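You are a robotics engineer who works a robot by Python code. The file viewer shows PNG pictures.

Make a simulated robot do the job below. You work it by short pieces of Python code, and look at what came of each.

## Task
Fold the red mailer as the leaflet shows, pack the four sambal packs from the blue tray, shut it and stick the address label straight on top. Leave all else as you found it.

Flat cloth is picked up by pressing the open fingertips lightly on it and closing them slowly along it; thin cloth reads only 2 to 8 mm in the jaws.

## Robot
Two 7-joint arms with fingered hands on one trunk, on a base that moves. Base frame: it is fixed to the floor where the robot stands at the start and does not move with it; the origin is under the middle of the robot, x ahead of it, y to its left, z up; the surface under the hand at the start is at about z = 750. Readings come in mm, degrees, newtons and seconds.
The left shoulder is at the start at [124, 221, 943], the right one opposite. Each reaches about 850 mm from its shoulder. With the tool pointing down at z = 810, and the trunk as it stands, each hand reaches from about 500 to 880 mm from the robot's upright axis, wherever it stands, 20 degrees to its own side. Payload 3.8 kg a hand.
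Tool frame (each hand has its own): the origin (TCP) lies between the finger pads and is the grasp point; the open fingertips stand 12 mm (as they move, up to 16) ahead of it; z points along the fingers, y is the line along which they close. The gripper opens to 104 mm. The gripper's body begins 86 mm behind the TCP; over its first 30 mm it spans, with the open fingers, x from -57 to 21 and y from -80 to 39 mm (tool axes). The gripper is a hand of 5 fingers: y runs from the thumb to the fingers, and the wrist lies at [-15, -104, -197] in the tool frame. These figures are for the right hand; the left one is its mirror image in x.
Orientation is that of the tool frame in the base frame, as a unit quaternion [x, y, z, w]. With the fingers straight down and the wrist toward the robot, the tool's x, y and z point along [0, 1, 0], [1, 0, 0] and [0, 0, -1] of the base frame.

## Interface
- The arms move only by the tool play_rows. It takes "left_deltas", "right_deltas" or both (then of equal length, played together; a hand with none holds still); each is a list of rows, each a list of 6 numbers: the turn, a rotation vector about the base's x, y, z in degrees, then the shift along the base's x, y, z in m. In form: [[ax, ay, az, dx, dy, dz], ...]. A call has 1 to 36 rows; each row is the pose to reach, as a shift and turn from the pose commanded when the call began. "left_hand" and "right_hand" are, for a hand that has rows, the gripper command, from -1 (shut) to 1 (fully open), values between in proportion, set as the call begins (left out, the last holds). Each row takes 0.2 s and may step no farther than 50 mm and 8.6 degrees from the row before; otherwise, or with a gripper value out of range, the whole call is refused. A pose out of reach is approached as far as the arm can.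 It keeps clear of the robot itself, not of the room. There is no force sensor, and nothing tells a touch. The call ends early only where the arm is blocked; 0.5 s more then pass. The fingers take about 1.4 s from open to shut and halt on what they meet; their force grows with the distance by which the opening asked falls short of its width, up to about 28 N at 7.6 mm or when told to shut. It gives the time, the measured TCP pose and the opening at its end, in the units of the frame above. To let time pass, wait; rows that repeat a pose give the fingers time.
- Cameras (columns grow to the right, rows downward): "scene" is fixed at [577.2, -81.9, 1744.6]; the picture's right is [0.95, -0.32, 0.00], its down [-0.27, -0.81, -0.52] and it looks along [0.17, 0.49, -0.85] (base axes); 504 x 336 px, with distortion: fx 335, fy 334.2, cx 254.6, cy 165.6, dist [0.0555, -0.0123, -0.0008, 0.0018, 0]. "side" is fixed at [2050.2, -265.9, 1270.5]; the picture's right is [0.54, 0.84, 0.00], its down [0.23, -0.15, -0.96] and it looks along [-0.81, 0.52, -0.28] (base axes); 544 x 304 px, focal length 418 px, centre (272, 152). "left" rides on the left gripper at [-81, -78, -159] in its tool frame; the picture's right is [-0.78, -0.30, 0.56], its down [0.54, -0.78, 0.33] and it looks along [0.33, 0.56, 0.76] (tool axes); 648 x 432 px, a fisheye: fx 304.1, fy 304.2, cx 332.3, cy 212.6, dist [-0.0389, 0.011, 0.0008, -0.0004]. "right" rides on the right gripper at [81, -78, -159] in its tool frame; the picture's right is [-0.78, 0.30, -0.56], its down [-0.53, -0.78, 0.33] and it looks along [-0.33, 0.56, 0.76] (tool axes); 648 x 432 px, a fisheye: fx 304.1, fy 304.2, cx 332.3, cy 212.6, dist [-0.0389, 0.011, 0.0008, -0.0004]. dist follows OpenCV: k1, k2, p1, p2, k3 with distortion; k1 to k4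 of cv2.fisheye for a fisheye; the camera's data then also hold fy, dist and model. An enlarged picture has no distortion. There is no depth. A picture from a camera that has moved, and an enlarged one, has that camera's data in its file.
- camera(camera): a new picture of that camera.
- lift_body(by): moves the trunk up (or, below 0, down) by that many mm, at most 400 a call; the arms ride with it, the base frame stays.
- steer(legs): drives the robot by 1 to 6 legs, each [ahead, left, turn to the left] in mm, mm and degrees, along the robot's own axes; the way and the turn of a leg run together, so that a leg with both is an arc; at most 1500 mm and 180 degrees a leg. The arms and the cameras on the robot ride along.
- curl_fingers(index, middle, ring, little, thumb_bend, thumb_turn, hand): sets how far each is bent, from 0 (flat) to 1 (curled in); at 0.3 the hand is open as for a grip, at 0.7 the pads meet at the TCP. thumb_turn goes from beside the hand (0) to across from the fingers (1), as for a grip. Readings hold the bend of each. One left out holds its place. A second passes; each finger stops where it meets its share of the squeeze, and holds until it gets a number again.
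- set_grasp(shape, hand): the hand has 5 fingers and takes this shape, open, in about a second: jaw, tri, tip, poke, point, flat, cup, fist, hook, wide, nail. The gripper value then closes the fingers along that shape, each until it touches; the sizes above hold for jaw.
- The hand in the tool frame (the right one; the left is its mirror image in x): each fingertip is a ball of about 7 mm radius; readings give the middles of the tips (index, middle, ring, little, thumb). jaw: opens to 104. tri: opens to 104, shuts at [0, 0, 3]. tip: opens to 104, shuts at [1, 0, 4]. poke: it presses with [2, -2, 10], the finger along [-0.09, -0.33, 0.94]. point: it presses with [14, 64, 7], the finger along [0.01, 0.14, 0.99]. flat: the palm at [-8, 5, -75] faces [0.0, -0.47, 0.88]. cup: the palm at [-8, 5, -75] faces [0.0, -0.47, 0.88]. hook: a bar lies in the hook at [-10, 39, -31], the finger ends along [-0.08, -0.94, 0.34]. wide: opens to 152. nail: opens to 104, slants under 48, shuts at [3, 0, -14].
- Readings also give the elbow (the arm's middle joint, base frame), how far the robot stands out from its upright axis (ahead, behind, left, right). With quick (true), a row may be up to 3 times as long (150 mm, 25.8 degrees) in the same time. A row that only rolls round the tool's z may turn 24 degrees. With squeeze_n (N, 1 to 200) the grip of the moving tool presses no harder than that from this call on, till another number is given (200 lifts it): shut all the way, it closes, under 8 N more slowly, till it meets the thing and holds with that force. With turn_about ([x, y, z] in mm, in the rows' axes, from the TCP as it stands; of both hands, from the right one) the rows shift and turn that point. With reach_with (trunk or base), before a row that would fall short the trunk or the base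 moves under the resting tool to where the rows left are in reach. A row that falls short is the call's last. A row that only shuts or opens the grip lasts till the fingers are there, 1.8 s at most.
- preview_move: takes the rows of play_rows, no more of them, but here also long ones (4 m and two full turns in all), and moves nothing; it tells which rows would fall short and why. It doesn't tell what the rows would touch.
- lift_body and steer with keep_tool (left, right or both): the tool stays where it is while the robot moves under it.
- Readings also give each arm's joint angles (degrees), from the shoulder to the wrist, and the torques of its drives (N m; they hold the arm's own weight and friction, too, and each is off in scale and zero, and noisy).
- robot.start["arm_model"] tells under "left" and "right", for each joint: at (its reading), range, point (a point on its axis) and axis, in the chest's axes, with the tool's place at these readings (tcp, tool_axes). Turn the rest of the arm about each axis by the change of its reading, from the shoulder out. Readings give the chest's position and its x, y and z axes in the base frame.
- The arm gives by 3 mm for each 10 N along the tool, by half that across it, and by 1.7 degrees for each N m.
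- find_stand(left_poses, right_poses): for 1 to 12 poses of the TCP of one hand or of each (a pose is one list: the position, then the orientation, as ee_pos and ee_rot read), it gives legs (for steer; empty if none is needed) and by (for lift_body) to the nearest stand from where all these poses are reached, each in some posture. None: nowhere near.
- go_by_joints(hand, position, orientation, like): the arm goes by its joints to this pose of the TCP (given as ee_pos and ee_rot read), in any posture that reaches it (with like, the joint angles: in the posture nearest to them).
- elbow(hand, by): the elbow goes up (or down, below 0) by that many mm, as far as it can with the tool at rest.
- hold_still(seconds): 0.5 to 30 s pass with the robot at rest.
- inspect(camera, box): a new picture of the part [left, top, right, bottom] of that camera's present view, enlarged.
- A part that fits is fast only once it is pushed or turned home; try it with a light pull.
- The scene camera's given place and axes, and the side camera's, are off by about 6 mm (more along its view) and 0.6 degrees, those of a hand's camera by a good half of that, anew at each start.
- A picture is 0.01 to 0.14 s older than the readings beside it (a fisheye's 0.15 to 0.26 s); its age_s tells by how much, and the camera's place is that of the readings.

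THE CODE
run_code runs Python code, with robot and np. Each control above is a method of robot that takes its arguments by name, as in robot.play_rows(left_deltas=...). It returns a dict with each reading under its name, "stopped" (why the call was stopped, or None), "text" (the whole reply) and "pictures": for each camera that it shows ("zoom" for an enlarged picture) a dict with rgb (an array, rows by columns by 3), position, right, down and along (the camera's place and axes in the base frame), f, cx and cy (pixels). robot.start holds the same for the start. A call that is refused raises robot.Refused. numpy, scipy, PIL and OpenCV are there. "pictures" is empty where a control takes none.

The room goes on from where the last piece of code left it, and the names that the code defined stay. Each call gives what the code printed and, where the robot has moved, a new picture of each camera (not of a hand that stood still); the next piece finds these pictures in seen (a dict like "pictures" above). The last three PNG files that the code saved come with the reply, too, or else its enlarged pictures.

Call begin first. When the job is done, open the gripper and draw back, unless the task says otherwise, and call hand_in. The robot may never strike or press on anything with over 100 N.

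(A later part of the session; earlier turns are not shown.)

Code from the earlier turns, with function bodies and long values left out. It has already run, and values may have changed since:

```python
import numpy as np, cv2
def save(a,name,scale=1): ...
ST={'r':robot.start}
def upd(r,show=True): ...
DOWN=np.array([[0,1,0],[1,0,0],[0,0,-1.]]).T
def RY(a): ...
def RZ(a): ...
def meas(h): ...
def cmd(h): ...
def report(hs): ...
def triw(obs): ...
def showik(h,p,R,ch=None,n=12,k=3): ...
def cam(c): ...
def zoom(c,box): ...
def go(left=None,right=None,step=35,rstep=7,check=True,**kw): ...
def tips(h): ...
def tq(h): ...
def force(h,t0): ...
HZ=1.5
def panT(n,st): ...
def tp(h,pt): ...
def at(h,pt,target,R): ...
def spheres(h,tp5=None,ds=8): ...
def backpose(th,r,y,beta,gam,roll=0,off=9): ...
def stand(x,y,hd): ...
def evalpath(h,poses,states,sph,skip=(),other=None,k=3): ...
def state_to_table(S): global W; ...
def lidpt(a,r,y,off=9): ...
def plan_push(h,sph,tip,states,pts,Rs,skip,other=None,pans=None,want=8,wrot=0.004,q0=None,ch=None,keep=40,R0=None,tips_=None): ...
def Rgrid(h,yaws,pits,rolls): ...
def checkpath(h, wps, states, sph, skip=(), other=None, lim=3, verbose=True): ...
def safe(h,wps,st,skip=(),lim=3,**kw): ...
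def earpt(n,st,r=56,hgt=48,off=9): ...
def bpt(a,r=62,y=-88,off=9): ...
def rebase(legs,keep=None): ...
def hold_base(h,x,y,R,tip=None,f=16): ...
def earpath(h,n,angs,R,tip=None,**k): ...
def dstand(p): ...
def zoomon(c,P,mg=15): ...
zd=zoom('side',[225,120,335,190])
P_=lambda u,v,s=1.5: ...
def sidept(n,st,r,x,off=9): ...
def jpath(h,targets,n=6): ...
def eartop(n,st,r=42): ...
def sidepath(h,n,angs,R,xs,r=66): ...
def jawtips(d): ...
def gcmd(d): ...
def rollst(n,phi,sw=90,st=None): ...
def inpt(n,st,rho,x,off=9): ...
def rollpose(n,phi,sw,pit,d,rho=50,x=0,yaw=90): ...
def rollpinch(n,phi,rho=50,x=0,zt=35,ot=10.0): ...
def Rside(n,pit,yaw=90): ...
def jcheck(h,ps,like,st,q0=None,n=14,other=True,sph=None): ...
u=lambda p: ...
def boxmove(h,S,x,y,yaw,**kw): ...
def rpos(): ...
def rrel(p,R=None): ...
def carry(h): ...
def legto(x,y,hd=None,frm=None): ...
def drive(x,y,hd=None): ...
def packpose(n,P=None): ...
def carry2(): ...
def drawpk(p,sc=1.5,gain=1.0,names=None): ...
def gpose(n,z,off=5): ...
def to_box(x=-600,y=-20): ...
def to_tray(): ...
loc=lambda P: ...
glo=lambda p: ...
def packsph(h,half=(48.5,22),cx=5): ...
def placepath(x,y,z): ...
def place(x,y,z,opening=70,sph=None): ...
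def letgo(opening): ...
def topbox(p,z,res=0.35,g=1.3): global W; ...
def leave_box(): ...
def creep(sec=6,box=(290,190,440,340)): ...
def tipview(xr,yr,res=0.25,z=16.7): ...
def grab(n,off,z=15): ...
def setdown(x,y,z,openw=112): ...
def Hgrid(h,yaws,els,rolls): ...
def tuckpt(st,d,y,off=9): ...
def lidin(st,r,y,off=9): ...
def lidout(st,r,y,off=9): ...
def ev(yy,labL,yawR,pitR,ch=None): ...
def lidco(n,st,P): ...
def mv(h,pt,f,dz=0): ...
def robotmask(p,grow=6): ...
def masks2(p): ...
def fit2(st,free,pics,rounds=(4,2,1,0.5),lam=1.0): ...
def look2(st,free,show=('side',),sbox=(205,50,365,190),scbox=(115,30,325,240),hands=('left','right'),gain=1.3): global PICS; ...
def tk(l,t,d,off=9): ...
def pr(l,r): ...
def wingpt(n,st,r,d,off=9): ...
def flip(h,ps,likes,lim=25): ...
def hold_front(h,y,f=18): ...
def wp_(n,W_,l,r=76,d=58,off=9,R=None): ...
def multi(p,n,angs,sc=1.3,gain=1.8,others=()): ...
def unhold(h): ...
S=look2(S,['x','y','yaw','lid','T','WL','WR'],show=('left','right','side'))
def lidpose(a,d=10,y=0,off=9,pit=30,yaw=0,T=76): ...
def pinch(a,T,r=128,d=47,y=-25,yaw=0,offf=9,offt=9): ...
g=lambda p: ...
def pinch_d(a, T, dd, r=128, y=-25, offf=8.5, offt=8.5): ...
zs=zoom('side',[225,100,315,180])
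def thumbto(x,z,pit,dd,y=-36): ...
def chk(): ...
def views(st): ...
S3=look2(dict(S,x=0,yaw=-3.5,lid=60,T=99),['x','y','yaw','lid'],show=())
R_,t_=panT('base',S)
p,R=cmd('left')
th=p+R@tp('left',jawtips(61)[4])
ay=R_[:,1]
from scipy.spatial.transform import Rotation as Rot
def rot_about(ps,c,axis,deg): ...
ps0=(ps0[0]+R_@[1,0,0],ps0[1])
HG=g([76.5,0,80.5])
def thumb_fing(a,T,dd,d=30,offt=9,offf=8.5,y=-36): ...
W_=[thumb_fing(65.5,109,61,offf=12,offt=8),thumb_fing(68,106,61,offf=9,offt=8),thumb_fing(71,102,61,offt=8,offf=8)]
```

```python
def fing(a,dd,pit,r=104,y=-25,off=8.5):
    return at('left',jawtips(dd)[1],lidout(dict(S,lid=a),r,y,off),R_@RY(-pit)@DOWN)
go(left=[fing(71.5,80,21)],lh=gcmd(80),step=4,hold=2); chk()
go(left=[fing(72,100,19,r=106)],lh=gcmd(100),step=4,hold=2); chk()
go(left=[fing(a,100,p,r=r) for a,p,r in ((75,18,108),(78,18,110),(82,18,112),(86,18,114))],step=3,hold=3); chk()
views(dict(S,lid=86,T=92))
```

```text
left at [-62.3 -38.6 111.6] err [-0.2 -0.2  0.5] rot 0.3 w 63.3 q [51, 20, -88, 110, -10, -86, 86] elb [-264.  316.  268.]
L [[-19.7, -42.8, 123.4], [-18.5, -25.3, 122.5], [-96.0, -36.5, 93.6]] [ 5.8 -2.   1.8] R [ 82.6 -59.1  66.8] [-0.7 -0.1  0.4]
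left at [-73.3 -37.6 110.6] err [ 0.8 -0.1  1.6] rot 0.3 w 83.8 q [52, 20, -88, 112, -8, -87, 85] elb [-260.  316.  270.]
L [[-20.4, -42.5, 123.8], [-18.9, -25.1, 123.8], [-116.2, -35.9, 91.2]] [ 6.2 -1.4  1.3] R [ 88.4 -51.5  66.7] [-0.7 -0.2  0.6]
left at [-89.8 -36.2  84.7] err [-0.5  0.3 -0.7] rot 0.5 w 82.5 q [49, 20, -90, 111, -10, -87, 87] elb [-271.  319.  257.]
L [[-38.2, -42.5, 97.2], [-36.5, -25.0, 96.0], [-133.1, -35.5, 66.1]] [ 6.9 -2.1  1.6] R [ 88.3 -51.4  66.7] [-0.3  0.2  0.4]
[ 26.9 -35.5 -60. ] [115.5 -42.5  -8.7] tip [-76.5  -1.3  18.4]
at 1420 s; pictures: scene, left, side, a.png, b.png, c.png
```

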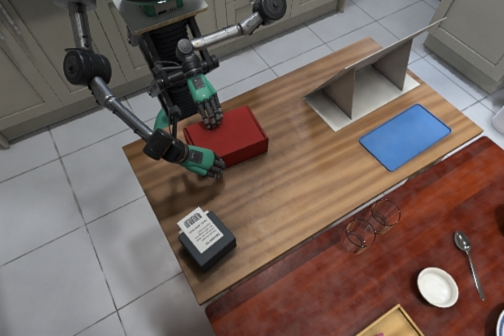

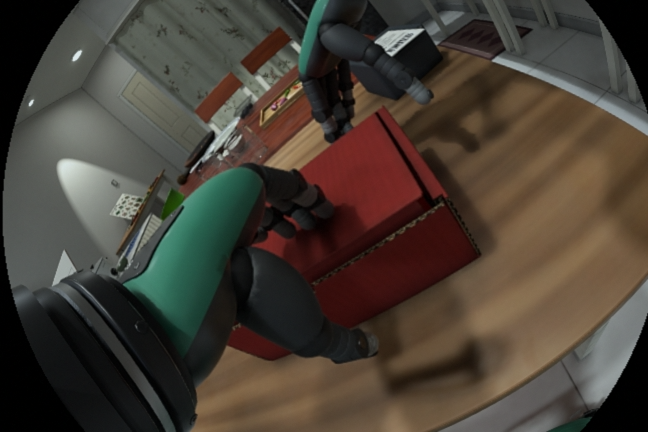

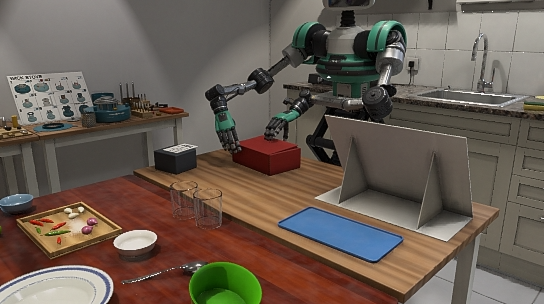

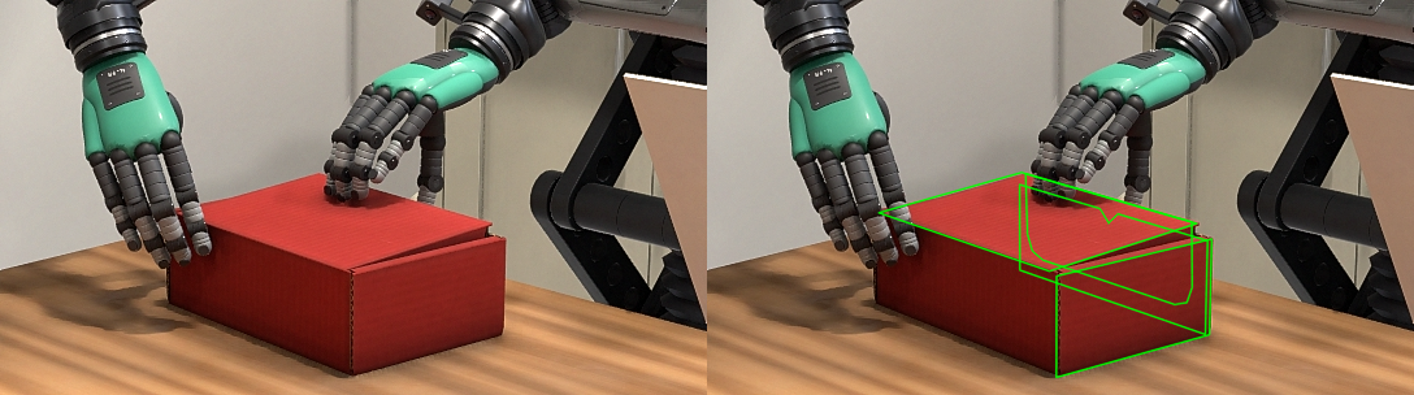

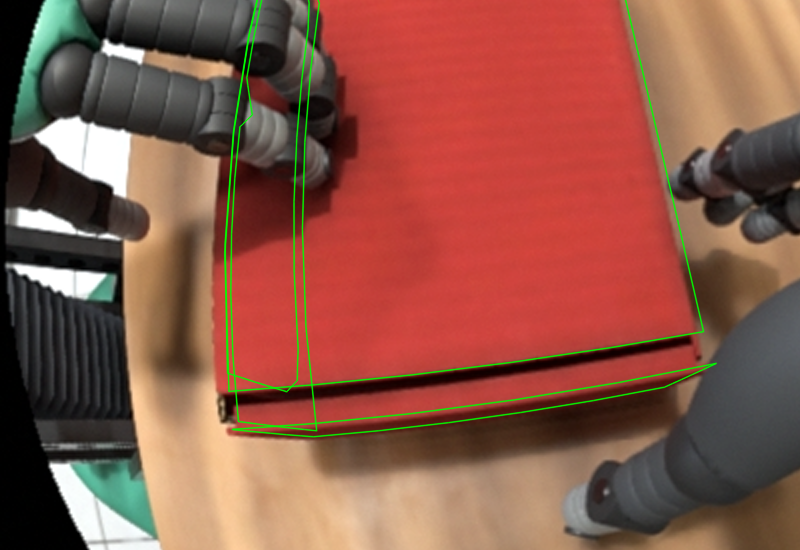

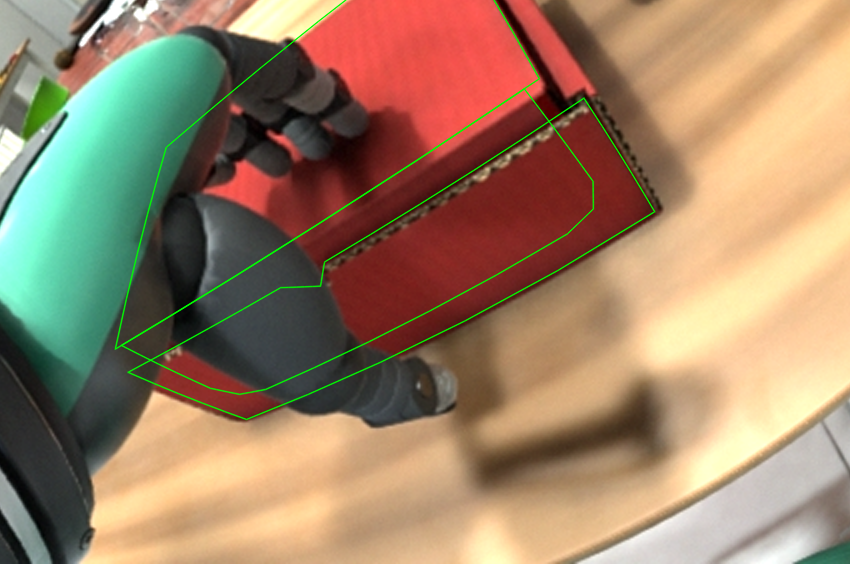

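```python
Tq=tq('left')
for k in range(9):
    go(left=(cmd('left')[0]-[0,0,2],None),step=3,hold=1,quiet=True)
    f=force('left',Tq); print(k,'cmd %.1f meas %.1f'%(cmd('left')[0][2],meas('left')[0][2]),tips('left')[:3,2].round(1),f)
    if f[2]>7: break
upd(robot.hold_still(seconds=3))
views(dict(S,lid=91,T=90))
```

```text
0 cmd 83.4 meas 83.0 [95.5 94.2 98.4] [-0.6  1.   0.8]
1 cmd 81.4 meas 82.5 [95.  93.7 97.9] [-0.8  0.9  0.4]
2 cmd 79.4 meas 78.8 [91.2 91.4 94.1] [-1.3  1.3  0.5]
3 cmd 77.4 meas 77.2 [88.9 88.9 92.6] [-1.2 -1.  -0.5]
4 cmd 75.4 meas 75.7 [87.4 87.4 91.1] [-1.   1.9  1.1]
5 cmd 73.4 meas 74.7 [86.4 86.4 90.1] [0.1 0.3 1.7]
6 cmd 71.4 meas 74.4 [87.5 87.3 90.2] [-0.2  0.9  3.5]
7 cmd 69.4 meas 74.3 [87.7 86.3 90.3] [-0.6 -0.2  5.6]
8 cmd 67.4 meas 72.4 [85.9 86.2 88.6] [-1.9  2.   9.9]
[ 23.  -34.7 -60.1] [113.  -41.   -6.9] tip [-73.   -1.5   5.4]
at 1431 s; pictures: scene, left, side, a.png, b.png, c.png
```

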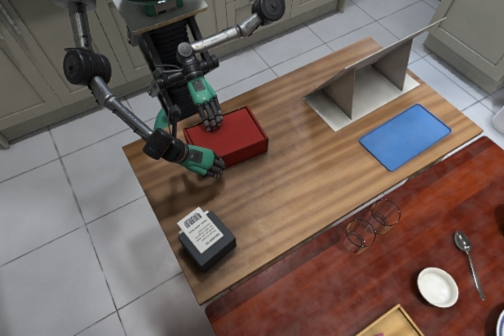

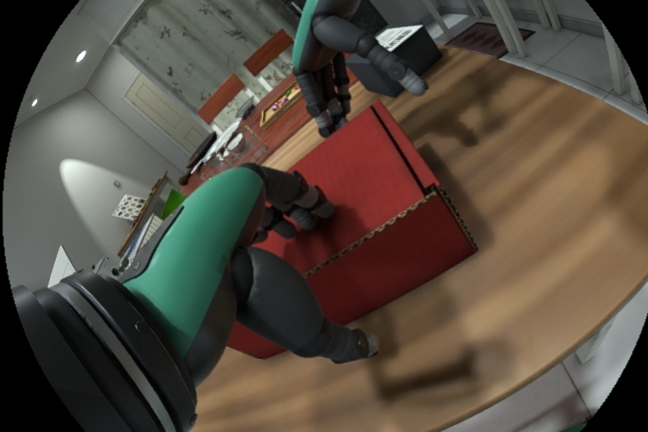

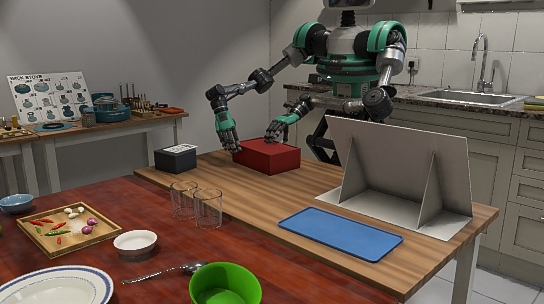

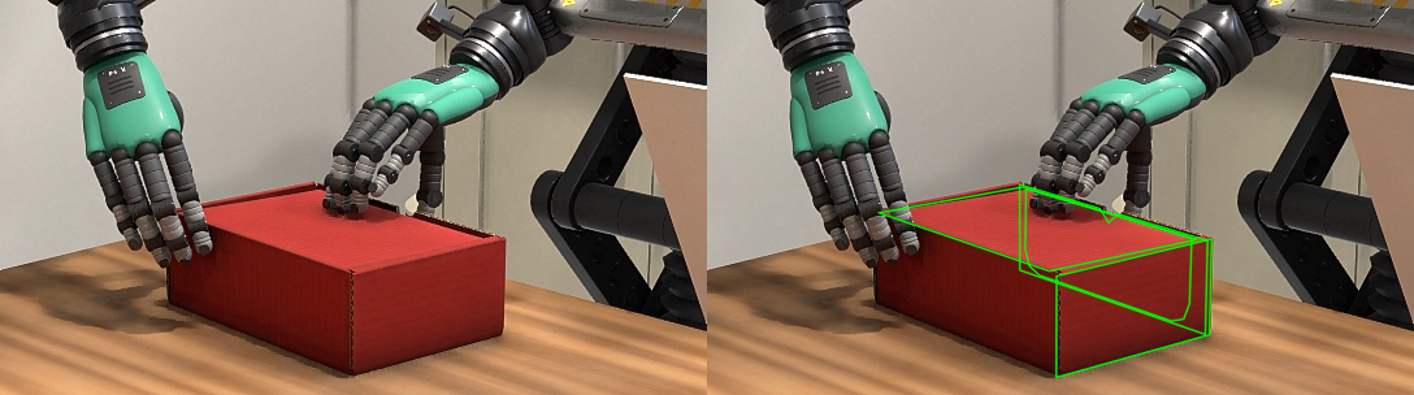

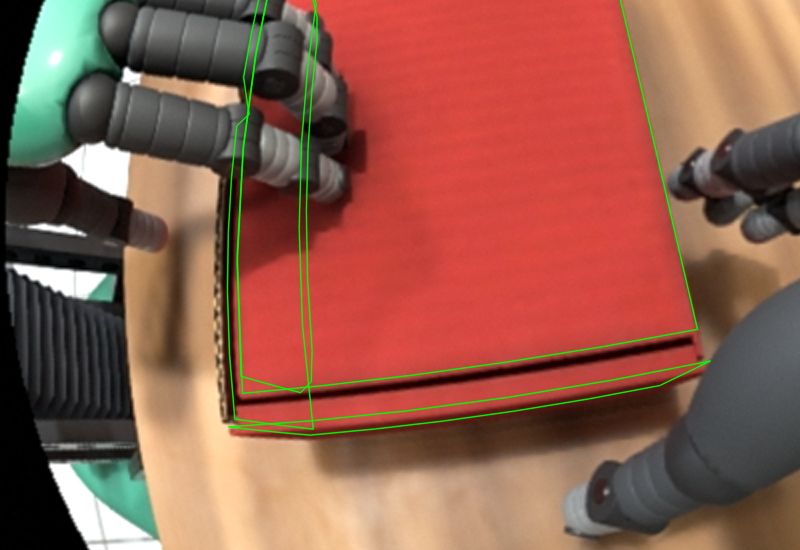

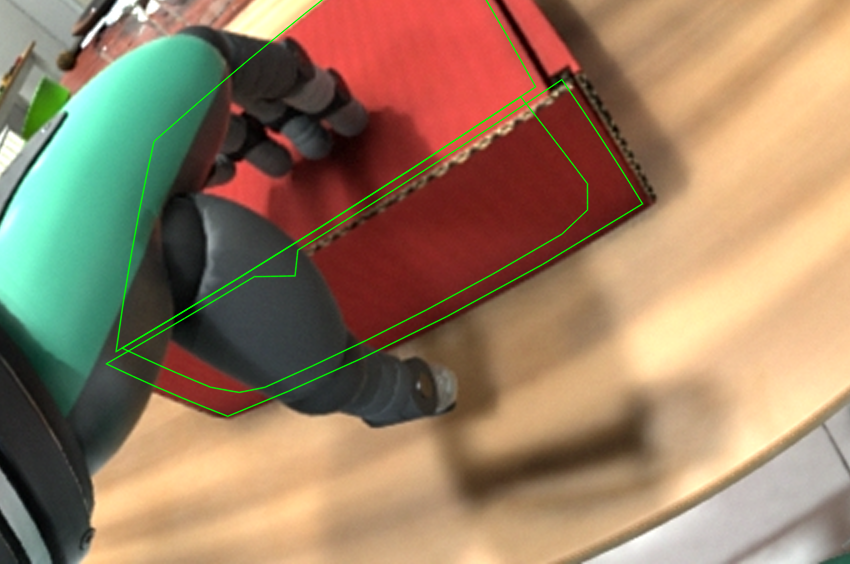

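```python
upd(robot.hold_still(seconds=20))
p,R=cmd('left')
go(left=(p+[0,0,14],None),step=2,hold=2); chk()
a=zoom('side',[225,110,315,180])
go(left=(p+[0,0,40],None),step=4,hold=3); chk()
b=zoom('side',[225,110,315,180])
upd(robot.hold_still(seconds=10))
c=zoom('side',[225,110,315,180])
save(np.clip(np.vstack([a['rgb'],b['rgb'],c['rgb']])*1.6,0,255).astype('uint8'),'a.png',1.3)
```

```text
left at [-88.8 -36.   80.8] err [ 0.4  0.5 -0.6] rot 0.2 w 84.4 q [49, 20, -91, 110, -10, -86, 88] elb [-271.  315.  258.]
L [[-37.1, -42.3, 92.2], [-36.9, -24.8, 91.9], [-132.1, -35.2, 62.3]] [ 5.4 -0.7  1. ] R [ 87.3 -52.3  67.8] [-0.1  0.3 -0.4]
left at [-88.4 -37.8 107.5] err [ 0.9 -1.3  0.1] rot 0.2 w 84.4 q [50, 20, -88, 113, -8, -89, 85] elb [-265.  317.  264.]
L [[-36.5, -44.1, 119.0], [-36.4, -26.6, 118.7], [-131.6, -37.1, 88.9]] [ 5.1 -0.9  1.4] R [ 87.3 -52.3  67.7] [-1.   0.3 -0.1]
at 1467 s; pictures: scene, left, side, a.png
```

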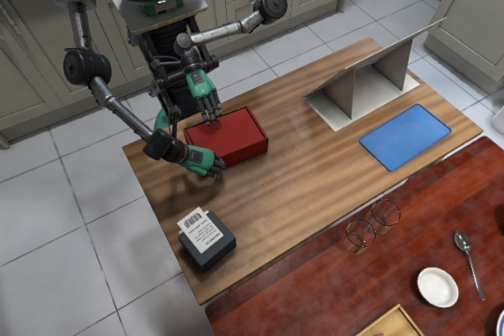

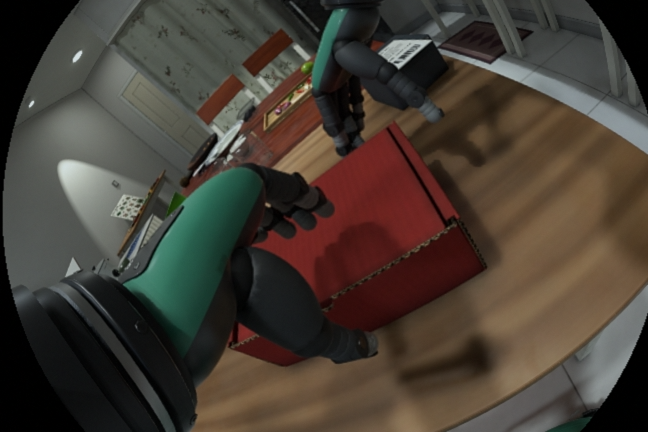

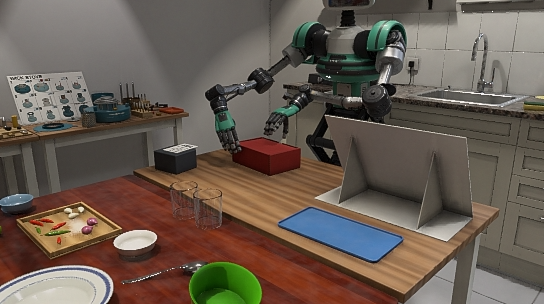

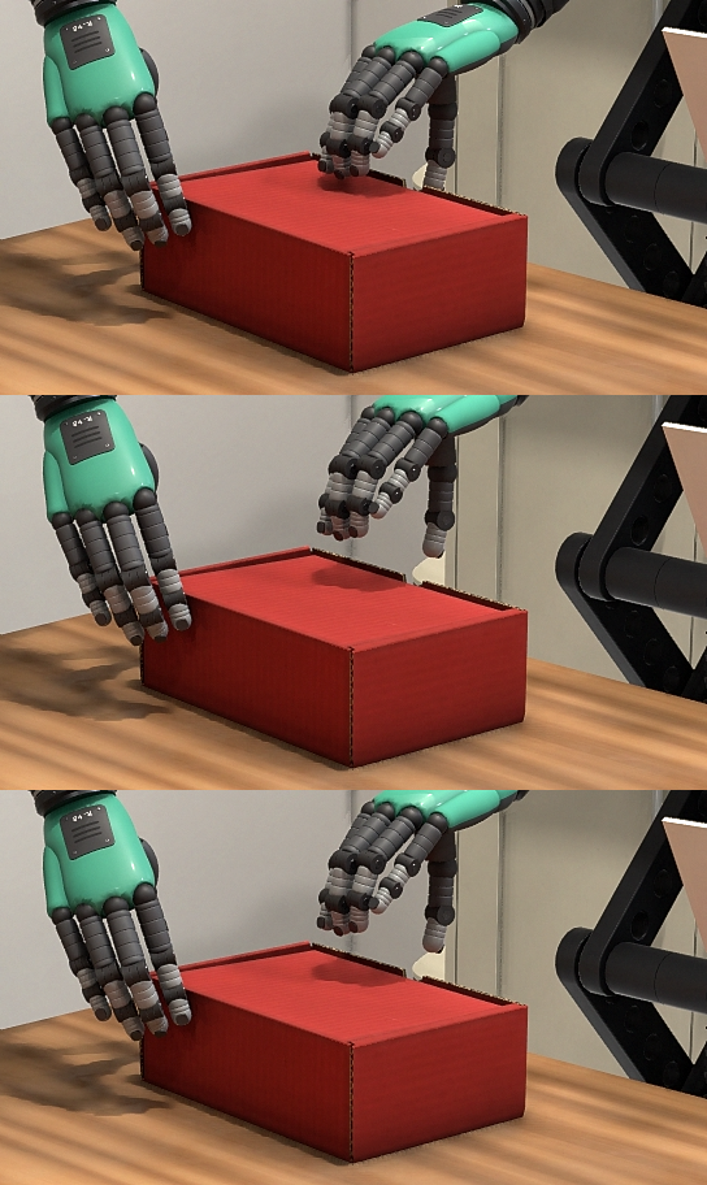

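```python
S.update(lid=91.5,T=89,x=-3)
p,R=cmd('right')
safe('right',[(p+R_@[8,-4,6],R),(p+R_@[8,-25,90],R),(np.array([10,-230,230.]),RZ(15)@RY(-10)@DOWN)],S,lim=-2,step=20,hold=1)
p,R=cmd('left')
safe('left',[(p+[-5,10,70],R),(np.array([-110,140,220.]),RZ(-25)@RY(-15)@DOWN)],S,lim=5,step=25,hold=2)
S=look2(S,['x','y','yaw'],show=('side',))
zs=zoom('scene',[160,195,250,280]); save(zs['rgb'],'a.png',1.3)
zd=zoom('side',[145,130,210,185]); save(zd['rgb'],'b.png',1.6)
```

```text
right path [(12.4, 'i2', 'B'), (13.0, 'i2', 'B'), (77.0, 'm2', 'B')] q [ 41.  74. -43. 120.  53. -52.  34.]
right at [  10.3 -231.2  233.8] err [ 0.3 -1.2  3.8] rot 0.2 w 96.8 q [23, 62, -18, 121, 50, -62, 24] elb [-389. -451.  335.]
left path [(46.1, 'm2', 'lid'), (-99.0, 'IK 4', '')] q [ 18.  58. -31. 144.  30. -64.  38.]
Traceback (most recent call last):
  File "code237", line 5, in <module>
    safe('left',[(p+[-5,10,70],R),(np.array([-110,140,220.]),RZ(-25)@RY(-15)@DOWN)],S,lim=5,step=25,hold=2)
    ~~~~^^^^^^^^^^^^^^^^^^^^^^^^^^^^^^^^^^^^^^^^^^^^^^^^^^^^^^^^^^^^^^^^^^^^^^^^^^^^^^^^^^^^^^^^^^^^^^^^^^^
RuntimeError: path not clear
at 1472 s; pictures: scene, right, side
```

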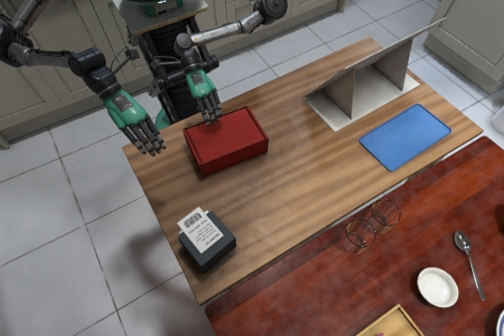

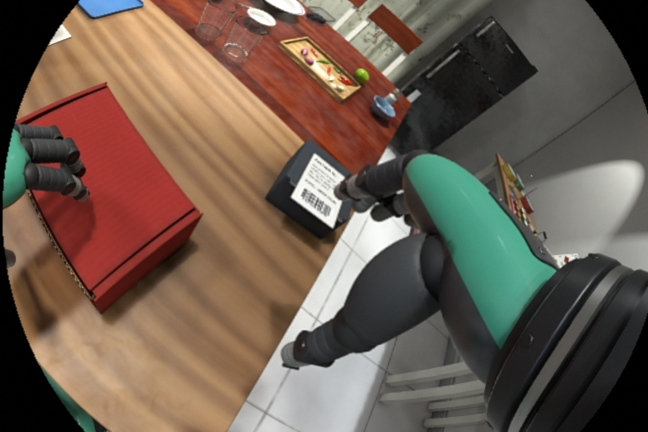

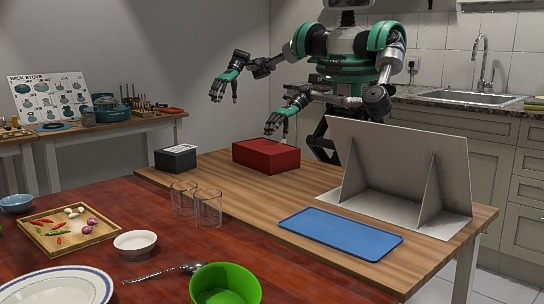

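```python
p,R=cmd('left')
safe('left',[(p+[0,10,70],R),(np.array([-70,160,210.]),RZ(-28)@RY(-8)@DOWN)],S,lim=5,step=25,hold=2)
S=look2(S,['x','y','yaw'],show=())
zs=zoom('scene',[160,195,250,280]); save(zs['rgb'],'a.png',1.3)
zd=zoom('side',[145,130,210,185]); save(zd['rgb'],'b.png',1.6)
zr=zoom('right',[255,130,375,250]); save(zr['rgb'],'c.png',1.4)
```

```text
left path [(46.0, 'm2', 'lid'), (91.3, 't2', 'F')] q [ 33.  61. -39. 133.  44. -63.  32.]
left at [-67.9 161.5 209.2] err [ 2.1  1.5 -0.8] rot 0.3 w 84.5 q [61, 70, -69, 133, 46, -53, 42] elb [-365.  505.  400.]
{'x': -4, 'y': -6.5, 'yaw': -4.0} cost 2118
at 1479 s; pictures: scene, left, side, a.png, b.png, c.png
```

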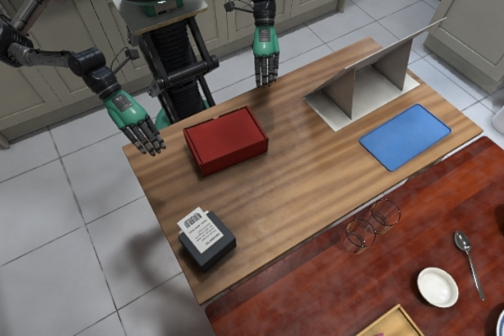

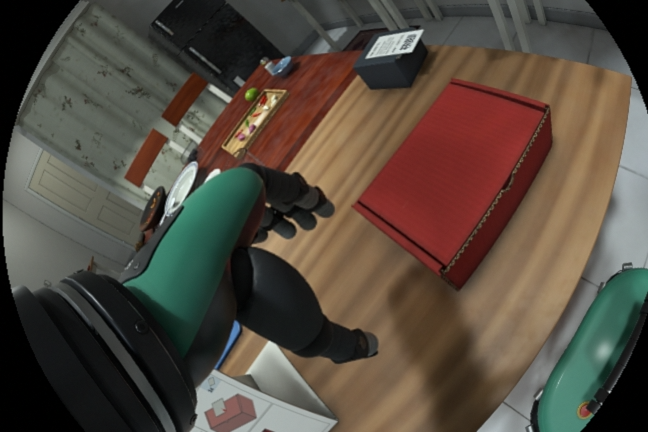

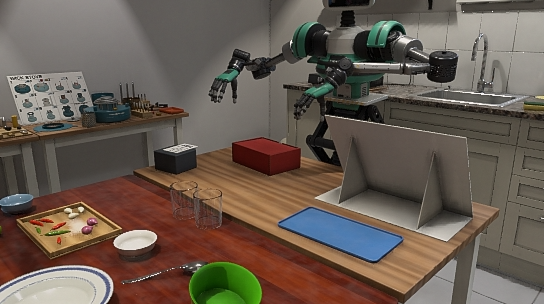

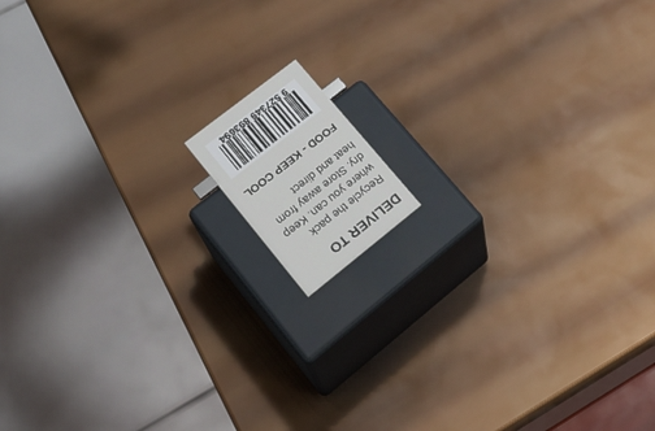

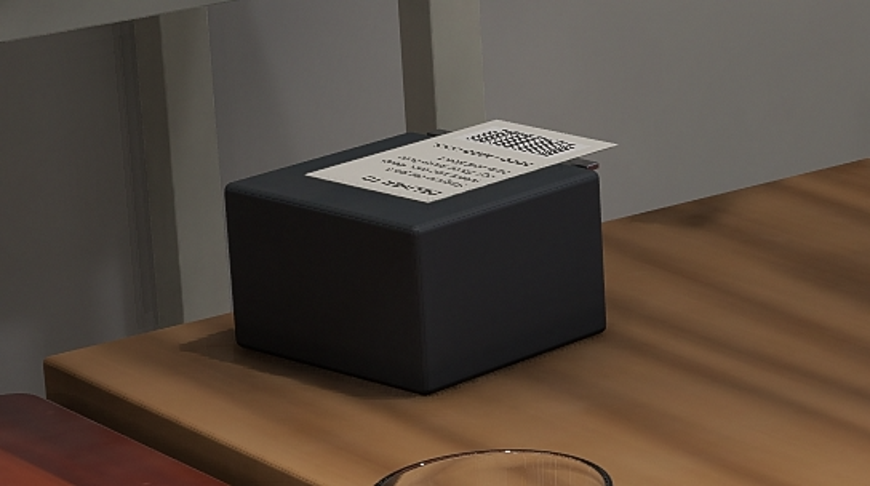

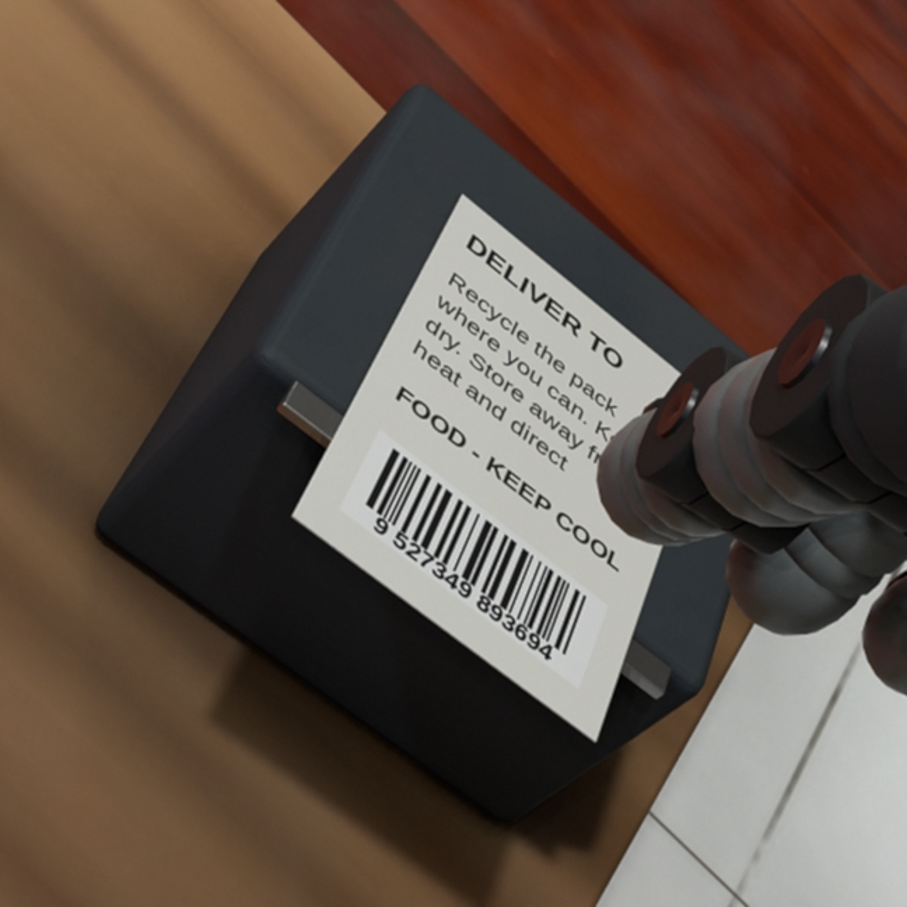

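```python
def T3(a=None,b=None,c=None):
    obs=[]
    if a: obs.append((zs,np.array(a)/1.3))
    if b: obs.append((zd,np.array(b)/1.6))
    if c: obs.append((zr,np.array(c)/1.4))
    return triw(obs)
pts={'A':((296,59),(617,145),(292,516)),'B':((185,140),(497,120),(596,741)),'C':((421,206),(423,200),(463,194)),'D':((308,297),(305,175),None),
'barL':((341,78),(599,163),(278,405)),'barR':((193,188),None,(657,697)),
'pNL':((359,81),(597,170),(259,352)),'pFL':((482,213),(416,232),(420,86)),'pFR':((311,361),(226,186),None),'pNR':((190,214),(412,133),(697,692))}
LP={}
for k,v in pts.items():
    r=T3(*v); print(k,r); LP[k]=np.array(r[0] if isinstance(r,tuple) else r)
for a,b in ('AB','CD','AC','BD'): d=LP[b]-LP[a]; print(a,b,np.linalg.norm(d).round(1),d.round(1),np.degrees(np.arctan2(d[1],d[0])).round(1))
```

```text
A (array([ 186.7, -190.1,   75.6]), [0.8, 1.3, 1.9])
B (array([ 200.8, -263.8,   76. ]), [0.9, 1.8, 2.3])
C (array([ 298.6, -168.3,   76.5]), [0.9, 0.7, 1.1])
D (array([ 311.9, -241.2,   74.6]), [1.1, 1.1])
barL (array([ 208.3, -173.1,   74.1]), [1.3, 1.3, 1.8])
barR (array([ 227.4, -271.1,   74.4]), [1.0, 1.0])
pNL (array([ 215.2, -164.2,   74.1]), [0.7, 1.1, 0.8])
pFL (array([ 318.5, -142.3,   73.5]), [1.8, 1.3, 2.6])
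pFR (array([ 342.4, -254.1,   73. ]), [1.1, 1.1])
pNR (array([ 237.9, -277.7,   72.9]), [1.6, 2.2, 1.8])
A B 75.1 [ 14.1 -73.7   0.4] -79.2
C D 74.1 [ 13.3 -72.9  -1.9] -79.7
A C 114.0 [111.9  21.7   0.9] 11.0
B D 113.4 [111.2  22.6  -1.4] 11.5
at 1479 s; pictures: none, as the robot has not moved
```

```python
R_,t_=panT('base',S)
LU=np.array([np.cos(np.radians(11)),np.sin(np.radians(11)),0]); LV=np.array([-LU[1],LU[0],0]); LE=(LP['A']+LP['B'])/2; LE[2]=75.8
print(LE)
UPB=np.array([[0,-1,0],[0,0,-1],[1,0,0.]]).T  # thumb on top, fingers forward
UPA=np.array([[0,1,0],[0,0,1],[1,0,0.]]).T
print(np.linalg.det(UPB),np.linalg.det(UPA))
for nm,U,pg in (('B',UPB,0),('A',UPA,30)):
    print(nm,'pick'); showik('right',LE+LU*10,RZ(11)@RY(pg)@U,n=16,k=4)
    print(nm,'place'); showik('right',g([-42,-22,116]),R_@RY(20)@U,n=16,k=4)
print(ST['r']['right_joint angles'])
print(spheres('right',jawtips(15)))
```

```text
[ 193.7 -226.9   75.8]
1.0 1.0
B pick
right marg 51 [  67.   41.  -96.   66.   19.  -18. -109.] elb [-251. -365.  348.] wr [   7. -248.  180.]
right marg 33 [  77.   39. -114.   66.    7.  -16.  -83.] elb [-233. -357.  378.] wr [   7. -248.  180.]
right marg 14 [  34.   26.  -31.   66. -150.   31.    7.] elb [-310. -313.  239.] wr [   7. -248.  180.]
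right marg 11 [ 33. -12.  28.  66.  12. -44. 135.] elb [-306. -153.  220.] wr [   7. -248.  180.]
B place
right marg 28 [ 61.  32. -90. 116.  24. -87. -88.] elb [-243. -324.  317.] wr [-196.   -0.  282.]
right marg 13 [  70.   31.  -99.  116. -151.   84.   98.] elb [-225. -322.  347.] wr [-195.   -0.  282.]
right marg 12 [ -4. -11. -29. 116. 151.  84.  25.] elb [-480. -129.  176.] wr [-196.   -0.  281.]
A pick
right marg 43 [ 37.  26. -44.  45.  43.  33.   3.] elb [-299. -308.  245.] wr [ -13. -282.   84.]
right marg 42 [ 32.  19. -23.  45.  12.  29.  16.] elb [-309. -282.  227.] wr [ -13. -282.   84.]
right marg 33 [ 30.  10.  -1.  45. -24.  30.  33.] elb [-313. -248.  215.] wr [ -13. -282.   84.]
right marg 13 [  40.  -10.   51.   45.   89.  -47. -130.] elb [-283. -168.  234.] wr [ -12. -282.   84.]
A place
right marg 45 [  8.  24. -61.  96. -98. -70. 111.] elb [-431. -294.  185.] wr [-269.  -25.   85.]
right marg 33 [ -9.  10. -39.  96.  58.  52. -62.] elb [-510. -233.  172.] wr [-269.  -25.   85.]
[22.8, 62.2, -17.8, 120.8, 50.1, -62.1, 24.4]
(array([[   7. ,   33. ,  -79. ],
       [   6.9,   30.7,  -71.7],
       [   6.8,   28.4,  -64.4],
       [   6.7,   26.1,  -57. ],
       [   6.6,   23.8,  -49.7],
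       [   6.6,   21.5,  -42.4],
       [   6.5,   19.2,  -35.1],
       [   6.5,   19.2,  -35.1],
       [   6.4,   17.4,  -29.2],
       [   6.3,   15.6,  -23.3],
       [   6.3,   13.7,  -17.5],
       [   6.2,   11.9,  -11.6],
       [   6.2,   11.9,  -11.6],
       [   6.1,   10.3,   -6.4],
       [   6.1,    8.6,   -1.2],
       [   6. ,    7. ,    4. ],
       [ -11. ,   37. ,  -79. ],
       [ -11. ,   35.6,  -71.3],
       [ -11. ,   34.3,  -63.6],
       [ -11. ,   32.9,  -55.9],
       [ -11. ,   31.5,  -48.2],
       [ -11. ,   30.2,  -40.5],
       [ -11. ,   28.8,  -32.8],
       [ -11. ,   28.8,  -32.8],
       [ -11. ,   25.9,  -26.9],
       [ -11. ,   23.1,  -21.1],
       [ -11. ,   20.2,  -15.3],
       [ -11. ,   17.4,   -9.5],
       [ -11. ,   17.4,   -9.5],
       [ -11. ,   13.9,   -5. ],
       [ -11. ,   10.5,   -0.5],
       [ -11. ,    7. ,    4. ],
       [ -29. ,   33. ,  -79. ],
       [ -28.8,   32.5,  -71.5],
       [ -28.7,   31.9,  -64.1],
       [ -28.5,   31.4,  -56.6],
       [ -28.3,   30.8,  -49.2],
       [ -28.1,   30.3,  -41.7],
       [ -28. ,   29.7,  -34.2],
       [ -28. ,   29.7,  -34.2],
       [ -27.8,   27. ,  -28.6],
       [ -27.7,   24.2,  -23. ],
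       [ -27.5,   21.4,  -17.4],
       [ -27.4,   18.7,  -11.9],
       [ -27.4,   18.7,  -11.9],
       [ -27.2,   13.3,   -5.9],
       [ -27. ,    8. ,   -0. ],
       [ -46. ,   22. ,  -84. ],
       [ -45.6,   20.8,  -76.5],
       [ -45.2,   19.5,  -69. ],
       [ -44.8,   18.3,  -61.5],
       [ -44.3,   17. ,  -54. ],
       [ -43.9,   15.8,  -46.5],
       [ -43.9,   15.8,  -46.5],
       [ -43.6,   14.7,  -39.9],
       [ -43.2,   13.6,  -33.4],
       [ -42.8,   12.5,  -26.8],
       [ -42.8,   12.5,  -26.8],
       [ -42.4,   11.2,  -19.4],
       [ -42. ,   10. ,  -12. ],
       [   4. ,  -18. , -103. ],
       [   3.5,  -20.2,  -90.7],
       [   3. ,  -22.3,  -78.4],
       [   2.5,  -24.5,  -66.2],
       [   2. ,  -26.6,  -53.9],
       [   2. ,  -26.6,  -53.9],
       [   1.7,  -26.3,  -45.9],
       [   1.4,  -25.9,  -38. ],
       [   1.1,  -25.6,  -30. ],
       [   0.8,  -25.2,  -22. ],
       [   0.5,  -24.8,  -14. ],
       [   0.5,  -24.8,  -14. ],
       [   0.3,  -19.2,   -8.4],
       [   0.2,  -13.6,   -2.7],
       [   0. ,   -8. ,    3. ],
       [   4. ,   22. ,  -88. ],
       [   2.8,   12. ,  -94.2],
       [   1.7,    2. , -100.3],
       [   0.5,   -8. , -106.5],
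       [  -0.7,  -18. , -112.7],
       [  -1.8,  -28. , -118.8],
       [  -3. ,  -38. , -125. ],
       [ -17. ,   24. ,  -88. ],
       [ -16.7,   13.7,  -94.2],
       [ -16.3,    3.3, -100.3],
       [ -16. ,   -7. , -106.5],
       [ -15.7,  -17.3, -112.7],
       [ -15.3,  -27.7, -118.8],
       [ -15. ,  -38. , -125. ],
       [ -40. ,   14. ,  -88. ],
       [ -37.8,    3.6,  -95.4],
       [ -35.6,   -6.8, -102.8],
       [ -33.4,  -17.2, -110.2],
       [ -31.2,  -27.6, -117.6],
       [ -29. ,  -38. , -125. ],
       [ -15. ,  -62. , -141. ],
       [ -15. ,  -76. , -159.7],
       [ -15. ,  -90. , -178.3],
       [ -15. , -104. , -197. ],
       [  84. ,  -84. , -167. ],
       [  88. ,  -90. , -176. ],
       [  84. ,  -88. , -174. ],
       [  76.6,  -87.6, -173.4],
       [  69.2,  -87.2, -172.8],
       [  61.8,  -86.8, -172.2],
       [  54.4,  -86.4, -171.6],
       [  47. ,  -86. , -171. ],
       [  39.6,  -85.6, -170.4],
       [  32.2,  -85.2, -169.8],
       [  24.8,  -84.8, -169.2],
       [  17.4,  -84.4, -168.6],
       [  10. ,  -84. , -168. ]]), array([ 8.5,  8.5,  8.5,  8.5,  8.5,  8.5,  8.5,  7.5,  7.5,  7.5,  7.5,  7.5,  7.3,  7.3,  7.3,  7.3,  8.5,  8.5,  8.5,  8.5,  8.5,  8.5,  8.5,  7.5,  7.5,
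        7.5,  7.5,  7.5,  7.3,  7.3,  7.3,  7.3,  8.5,  8.5,  8.5,  8.5,  8.5,  8.5,  8.5,  7.5,  7.5,  7.5,  7.5,  7.5,  7.3,  7.3,  7.3,  8.5,  8.5,  8.5,
        8.5,  8.5,  8.5,  7.5,  7.5,  7.5,  7.5,  7.3,  7.3,  7.3, 17. , 17. , 17. , 17. , 17. , 10. , 10. , 10. , 10. , 10. , 10. ,  8. ,  8. ,  8. ,  8. ,
       17. , 17. , 17. , 17. , 17. , 17. , 17. , 17. , 17. , 17. , 17. , 17. , 17. , 17. , 17. , 17. , 17. , 17. , 17. , 17. , 36. , 36. , 36. , 36. , 21. ,
       21. ,  9. ,  9. ,  9. ,  9. ,  9. ,  9. ,  9. ,  9. ,  9. ,  9. ,  9. ]), array(['i0', 'i0', 'i0', 'i0', 'i0', 'i0', 'i0', 'i1', 'i1', 'i1', 'i1', 'i1', 'i2', 'i2', 'i2', 'i2', 'm0', 'm0', 'm0', 'm0', 'm0', 'm0', 'm0', 'm1', 'm1',
       'm1', 'm1', 'm1', 'm2', 'm2', 'm2', 'm2', 'r0', 'r0', 'r0', 'r0', 'r0', 'r0', 'r0', 'r1', 'r1', 'r1', 'r1', 'r1', 'r2', 'r2', 'r2', 'l0', 'l0', 'l0',
       'l0', 'l0', 'l0', 'l1', 'l1', 'l1', 'l1', 'l2', 'l2', 'l2', 't0', 't0', 't0', 't0', 't0', 't1', 't1', 't1', 't1', 't1', 't1', 't2', 't2', 't2', 't2',
       'palm', 'palm', 'palm', 'palm', 'palm', 'palm', 'palm', 'palm', 'palm', 'palm', 'palm', 'palm', 'palm', 'palm', 'palm', 'palm', 'palm', 'palm', 'palm',
       'palm', 'wrist', 'wrist', 'wrist', 'wrist', 'cam', 'cam', 'camarm', 'camarm', 'camarm', 'camarm', 'camarm', 'camarm', 'camarm', 'camarm', 'camarm',
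       'camarm', 'camarm'], dtype='<U6'))
at 1479 s; pictures: none, as the robot has not moved
```

```python
go(right=(None,None),rh=gcmd(50),hold=4,quiet=True)
RP=RZ(11)@UPB
ps=(np.array([70,-255,190.]),RP)
flip('right',ps,[[67,50,-96,100,19,-40,-100]],lim=40)
upd(robot.hold_still(seconds=0.5))
pl=cam('left'); save(pl['rgb'],'a.png',1.5)
```

```text
right to [  64.   74.  -86.  114.   21.  -34. -113.] ep 0 worst (112.3, 'l1', 'PR') box [  14. -258.  190.] [  73. -232.  227.]
right at [  70.8 -253.7  189.4] err [ 0.8  1.3 -0.6] rot 0.2 w 33.3 q [60, 74, -81, 114, 22, -34, -115] elb [-370. -469.  406.]
at 1487 s; pictures: scene, right, side, a.png
```

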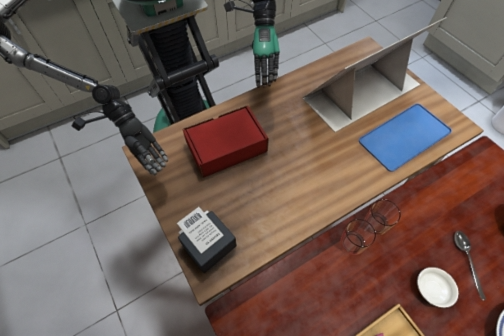

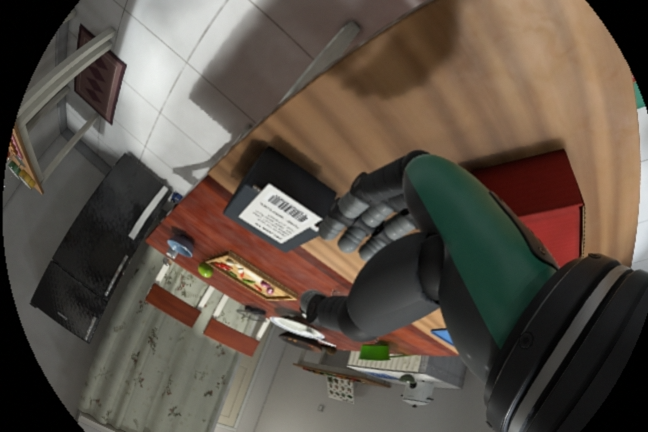

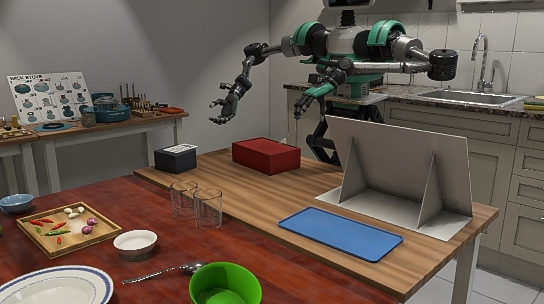

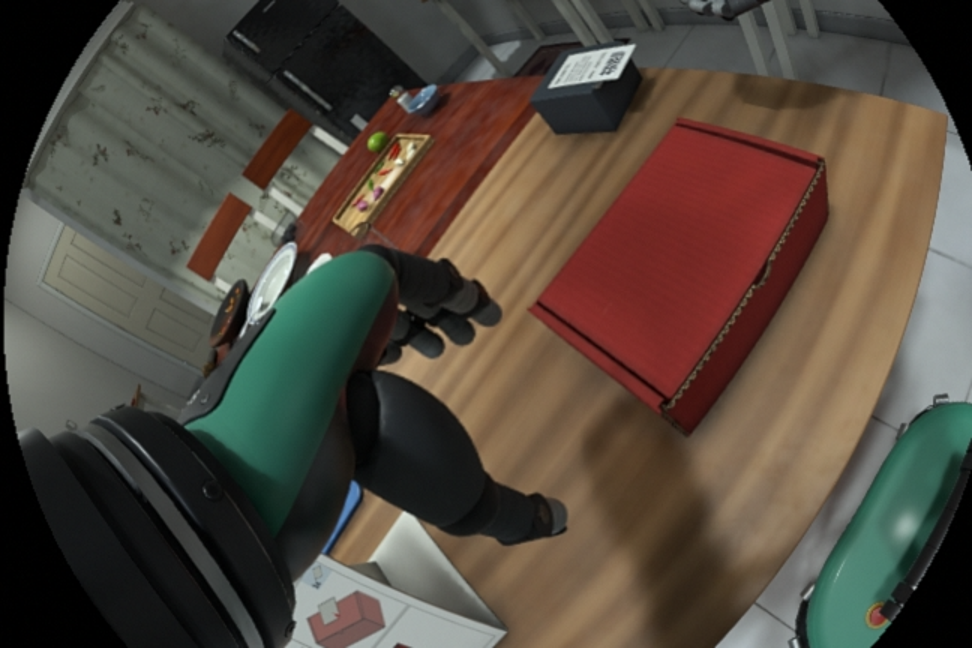

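```python
safe('left',[(np.array([-105,215,215.]),RZ(-15)@DOWN)],S,lim=10,step=25,hold=3)
pl=cam('left'); save(pl['rgb'],'a.png',1.5)
```

```text
left path [(127.6, 'i2', 'PL')] q [ 53.  77. -58. 139.  50. -65.  50.]
left at [-103.1  214.8  213.7] err [ 1.9 -0.2 -1.3] rot 0.3 w 84.5 q [63, 78, -69, 139, 50, -63, 51] elb [-393.  523.  427.]
at 1488 s; pictures: scene, right, left, side, a.png
```

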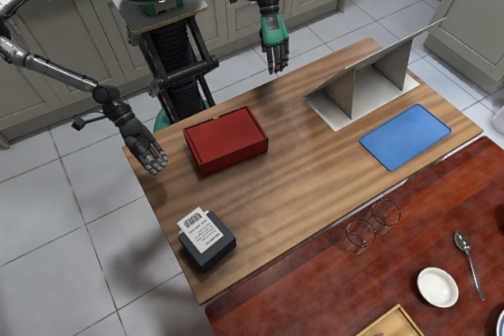

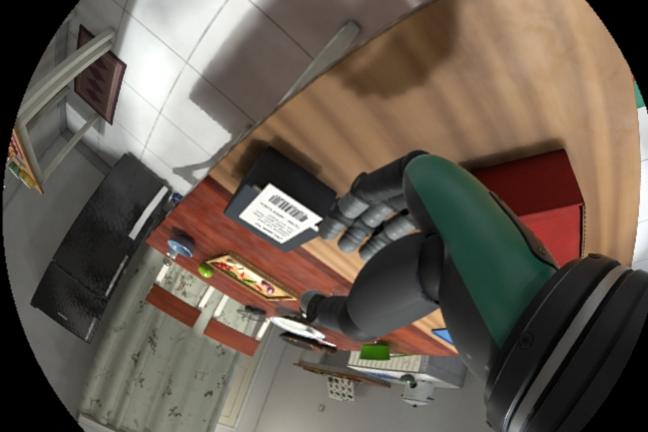

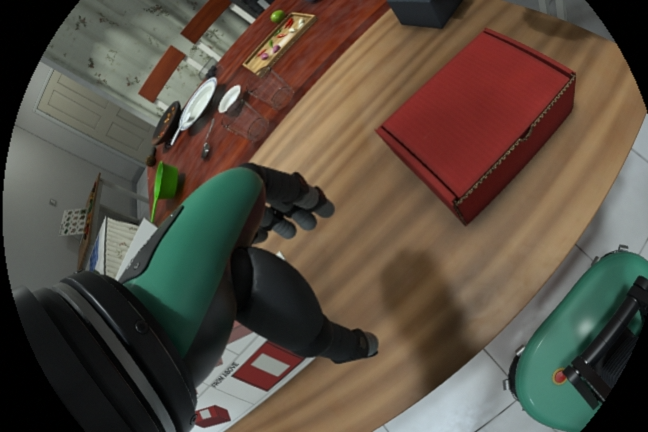

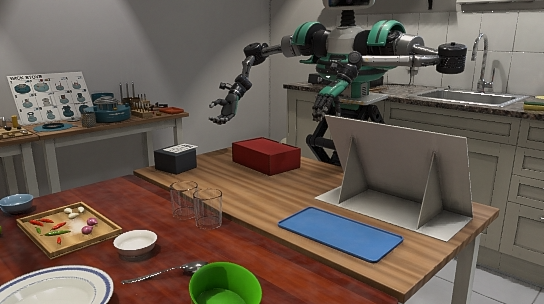

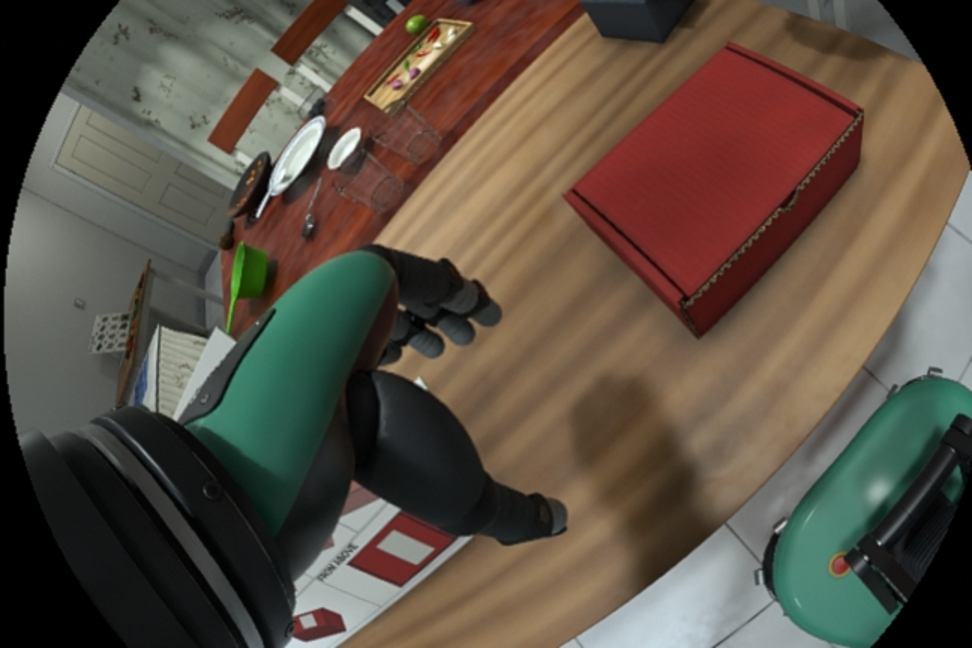

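```python
safe('left',[(np.array([-135,250,190.]),RZ(-42)@RY(6)@DOWN)],S,lim=10,step=25,hold=3)
pl=cam('left'); save(pl['rgb'],'a.png',1.5)
z=zoom('left',[200,300,380,432]); save(z['rgb'],'b.png',1.5)
```

```text
left path [(134.2, 'i2', 'SL')] q [ 49.  86. -57. 133.  77. -52.   5.]
left at [-134.3  250.   189.4] err [ 0.7  0.  -0.6] rot 0.2 w 84.5 q [62, 86, -70, 133, 77, -51, 6] elb [-431.  533.  448.]
at 1489 s; pictures: scene, left, side, a.png, b.png
```

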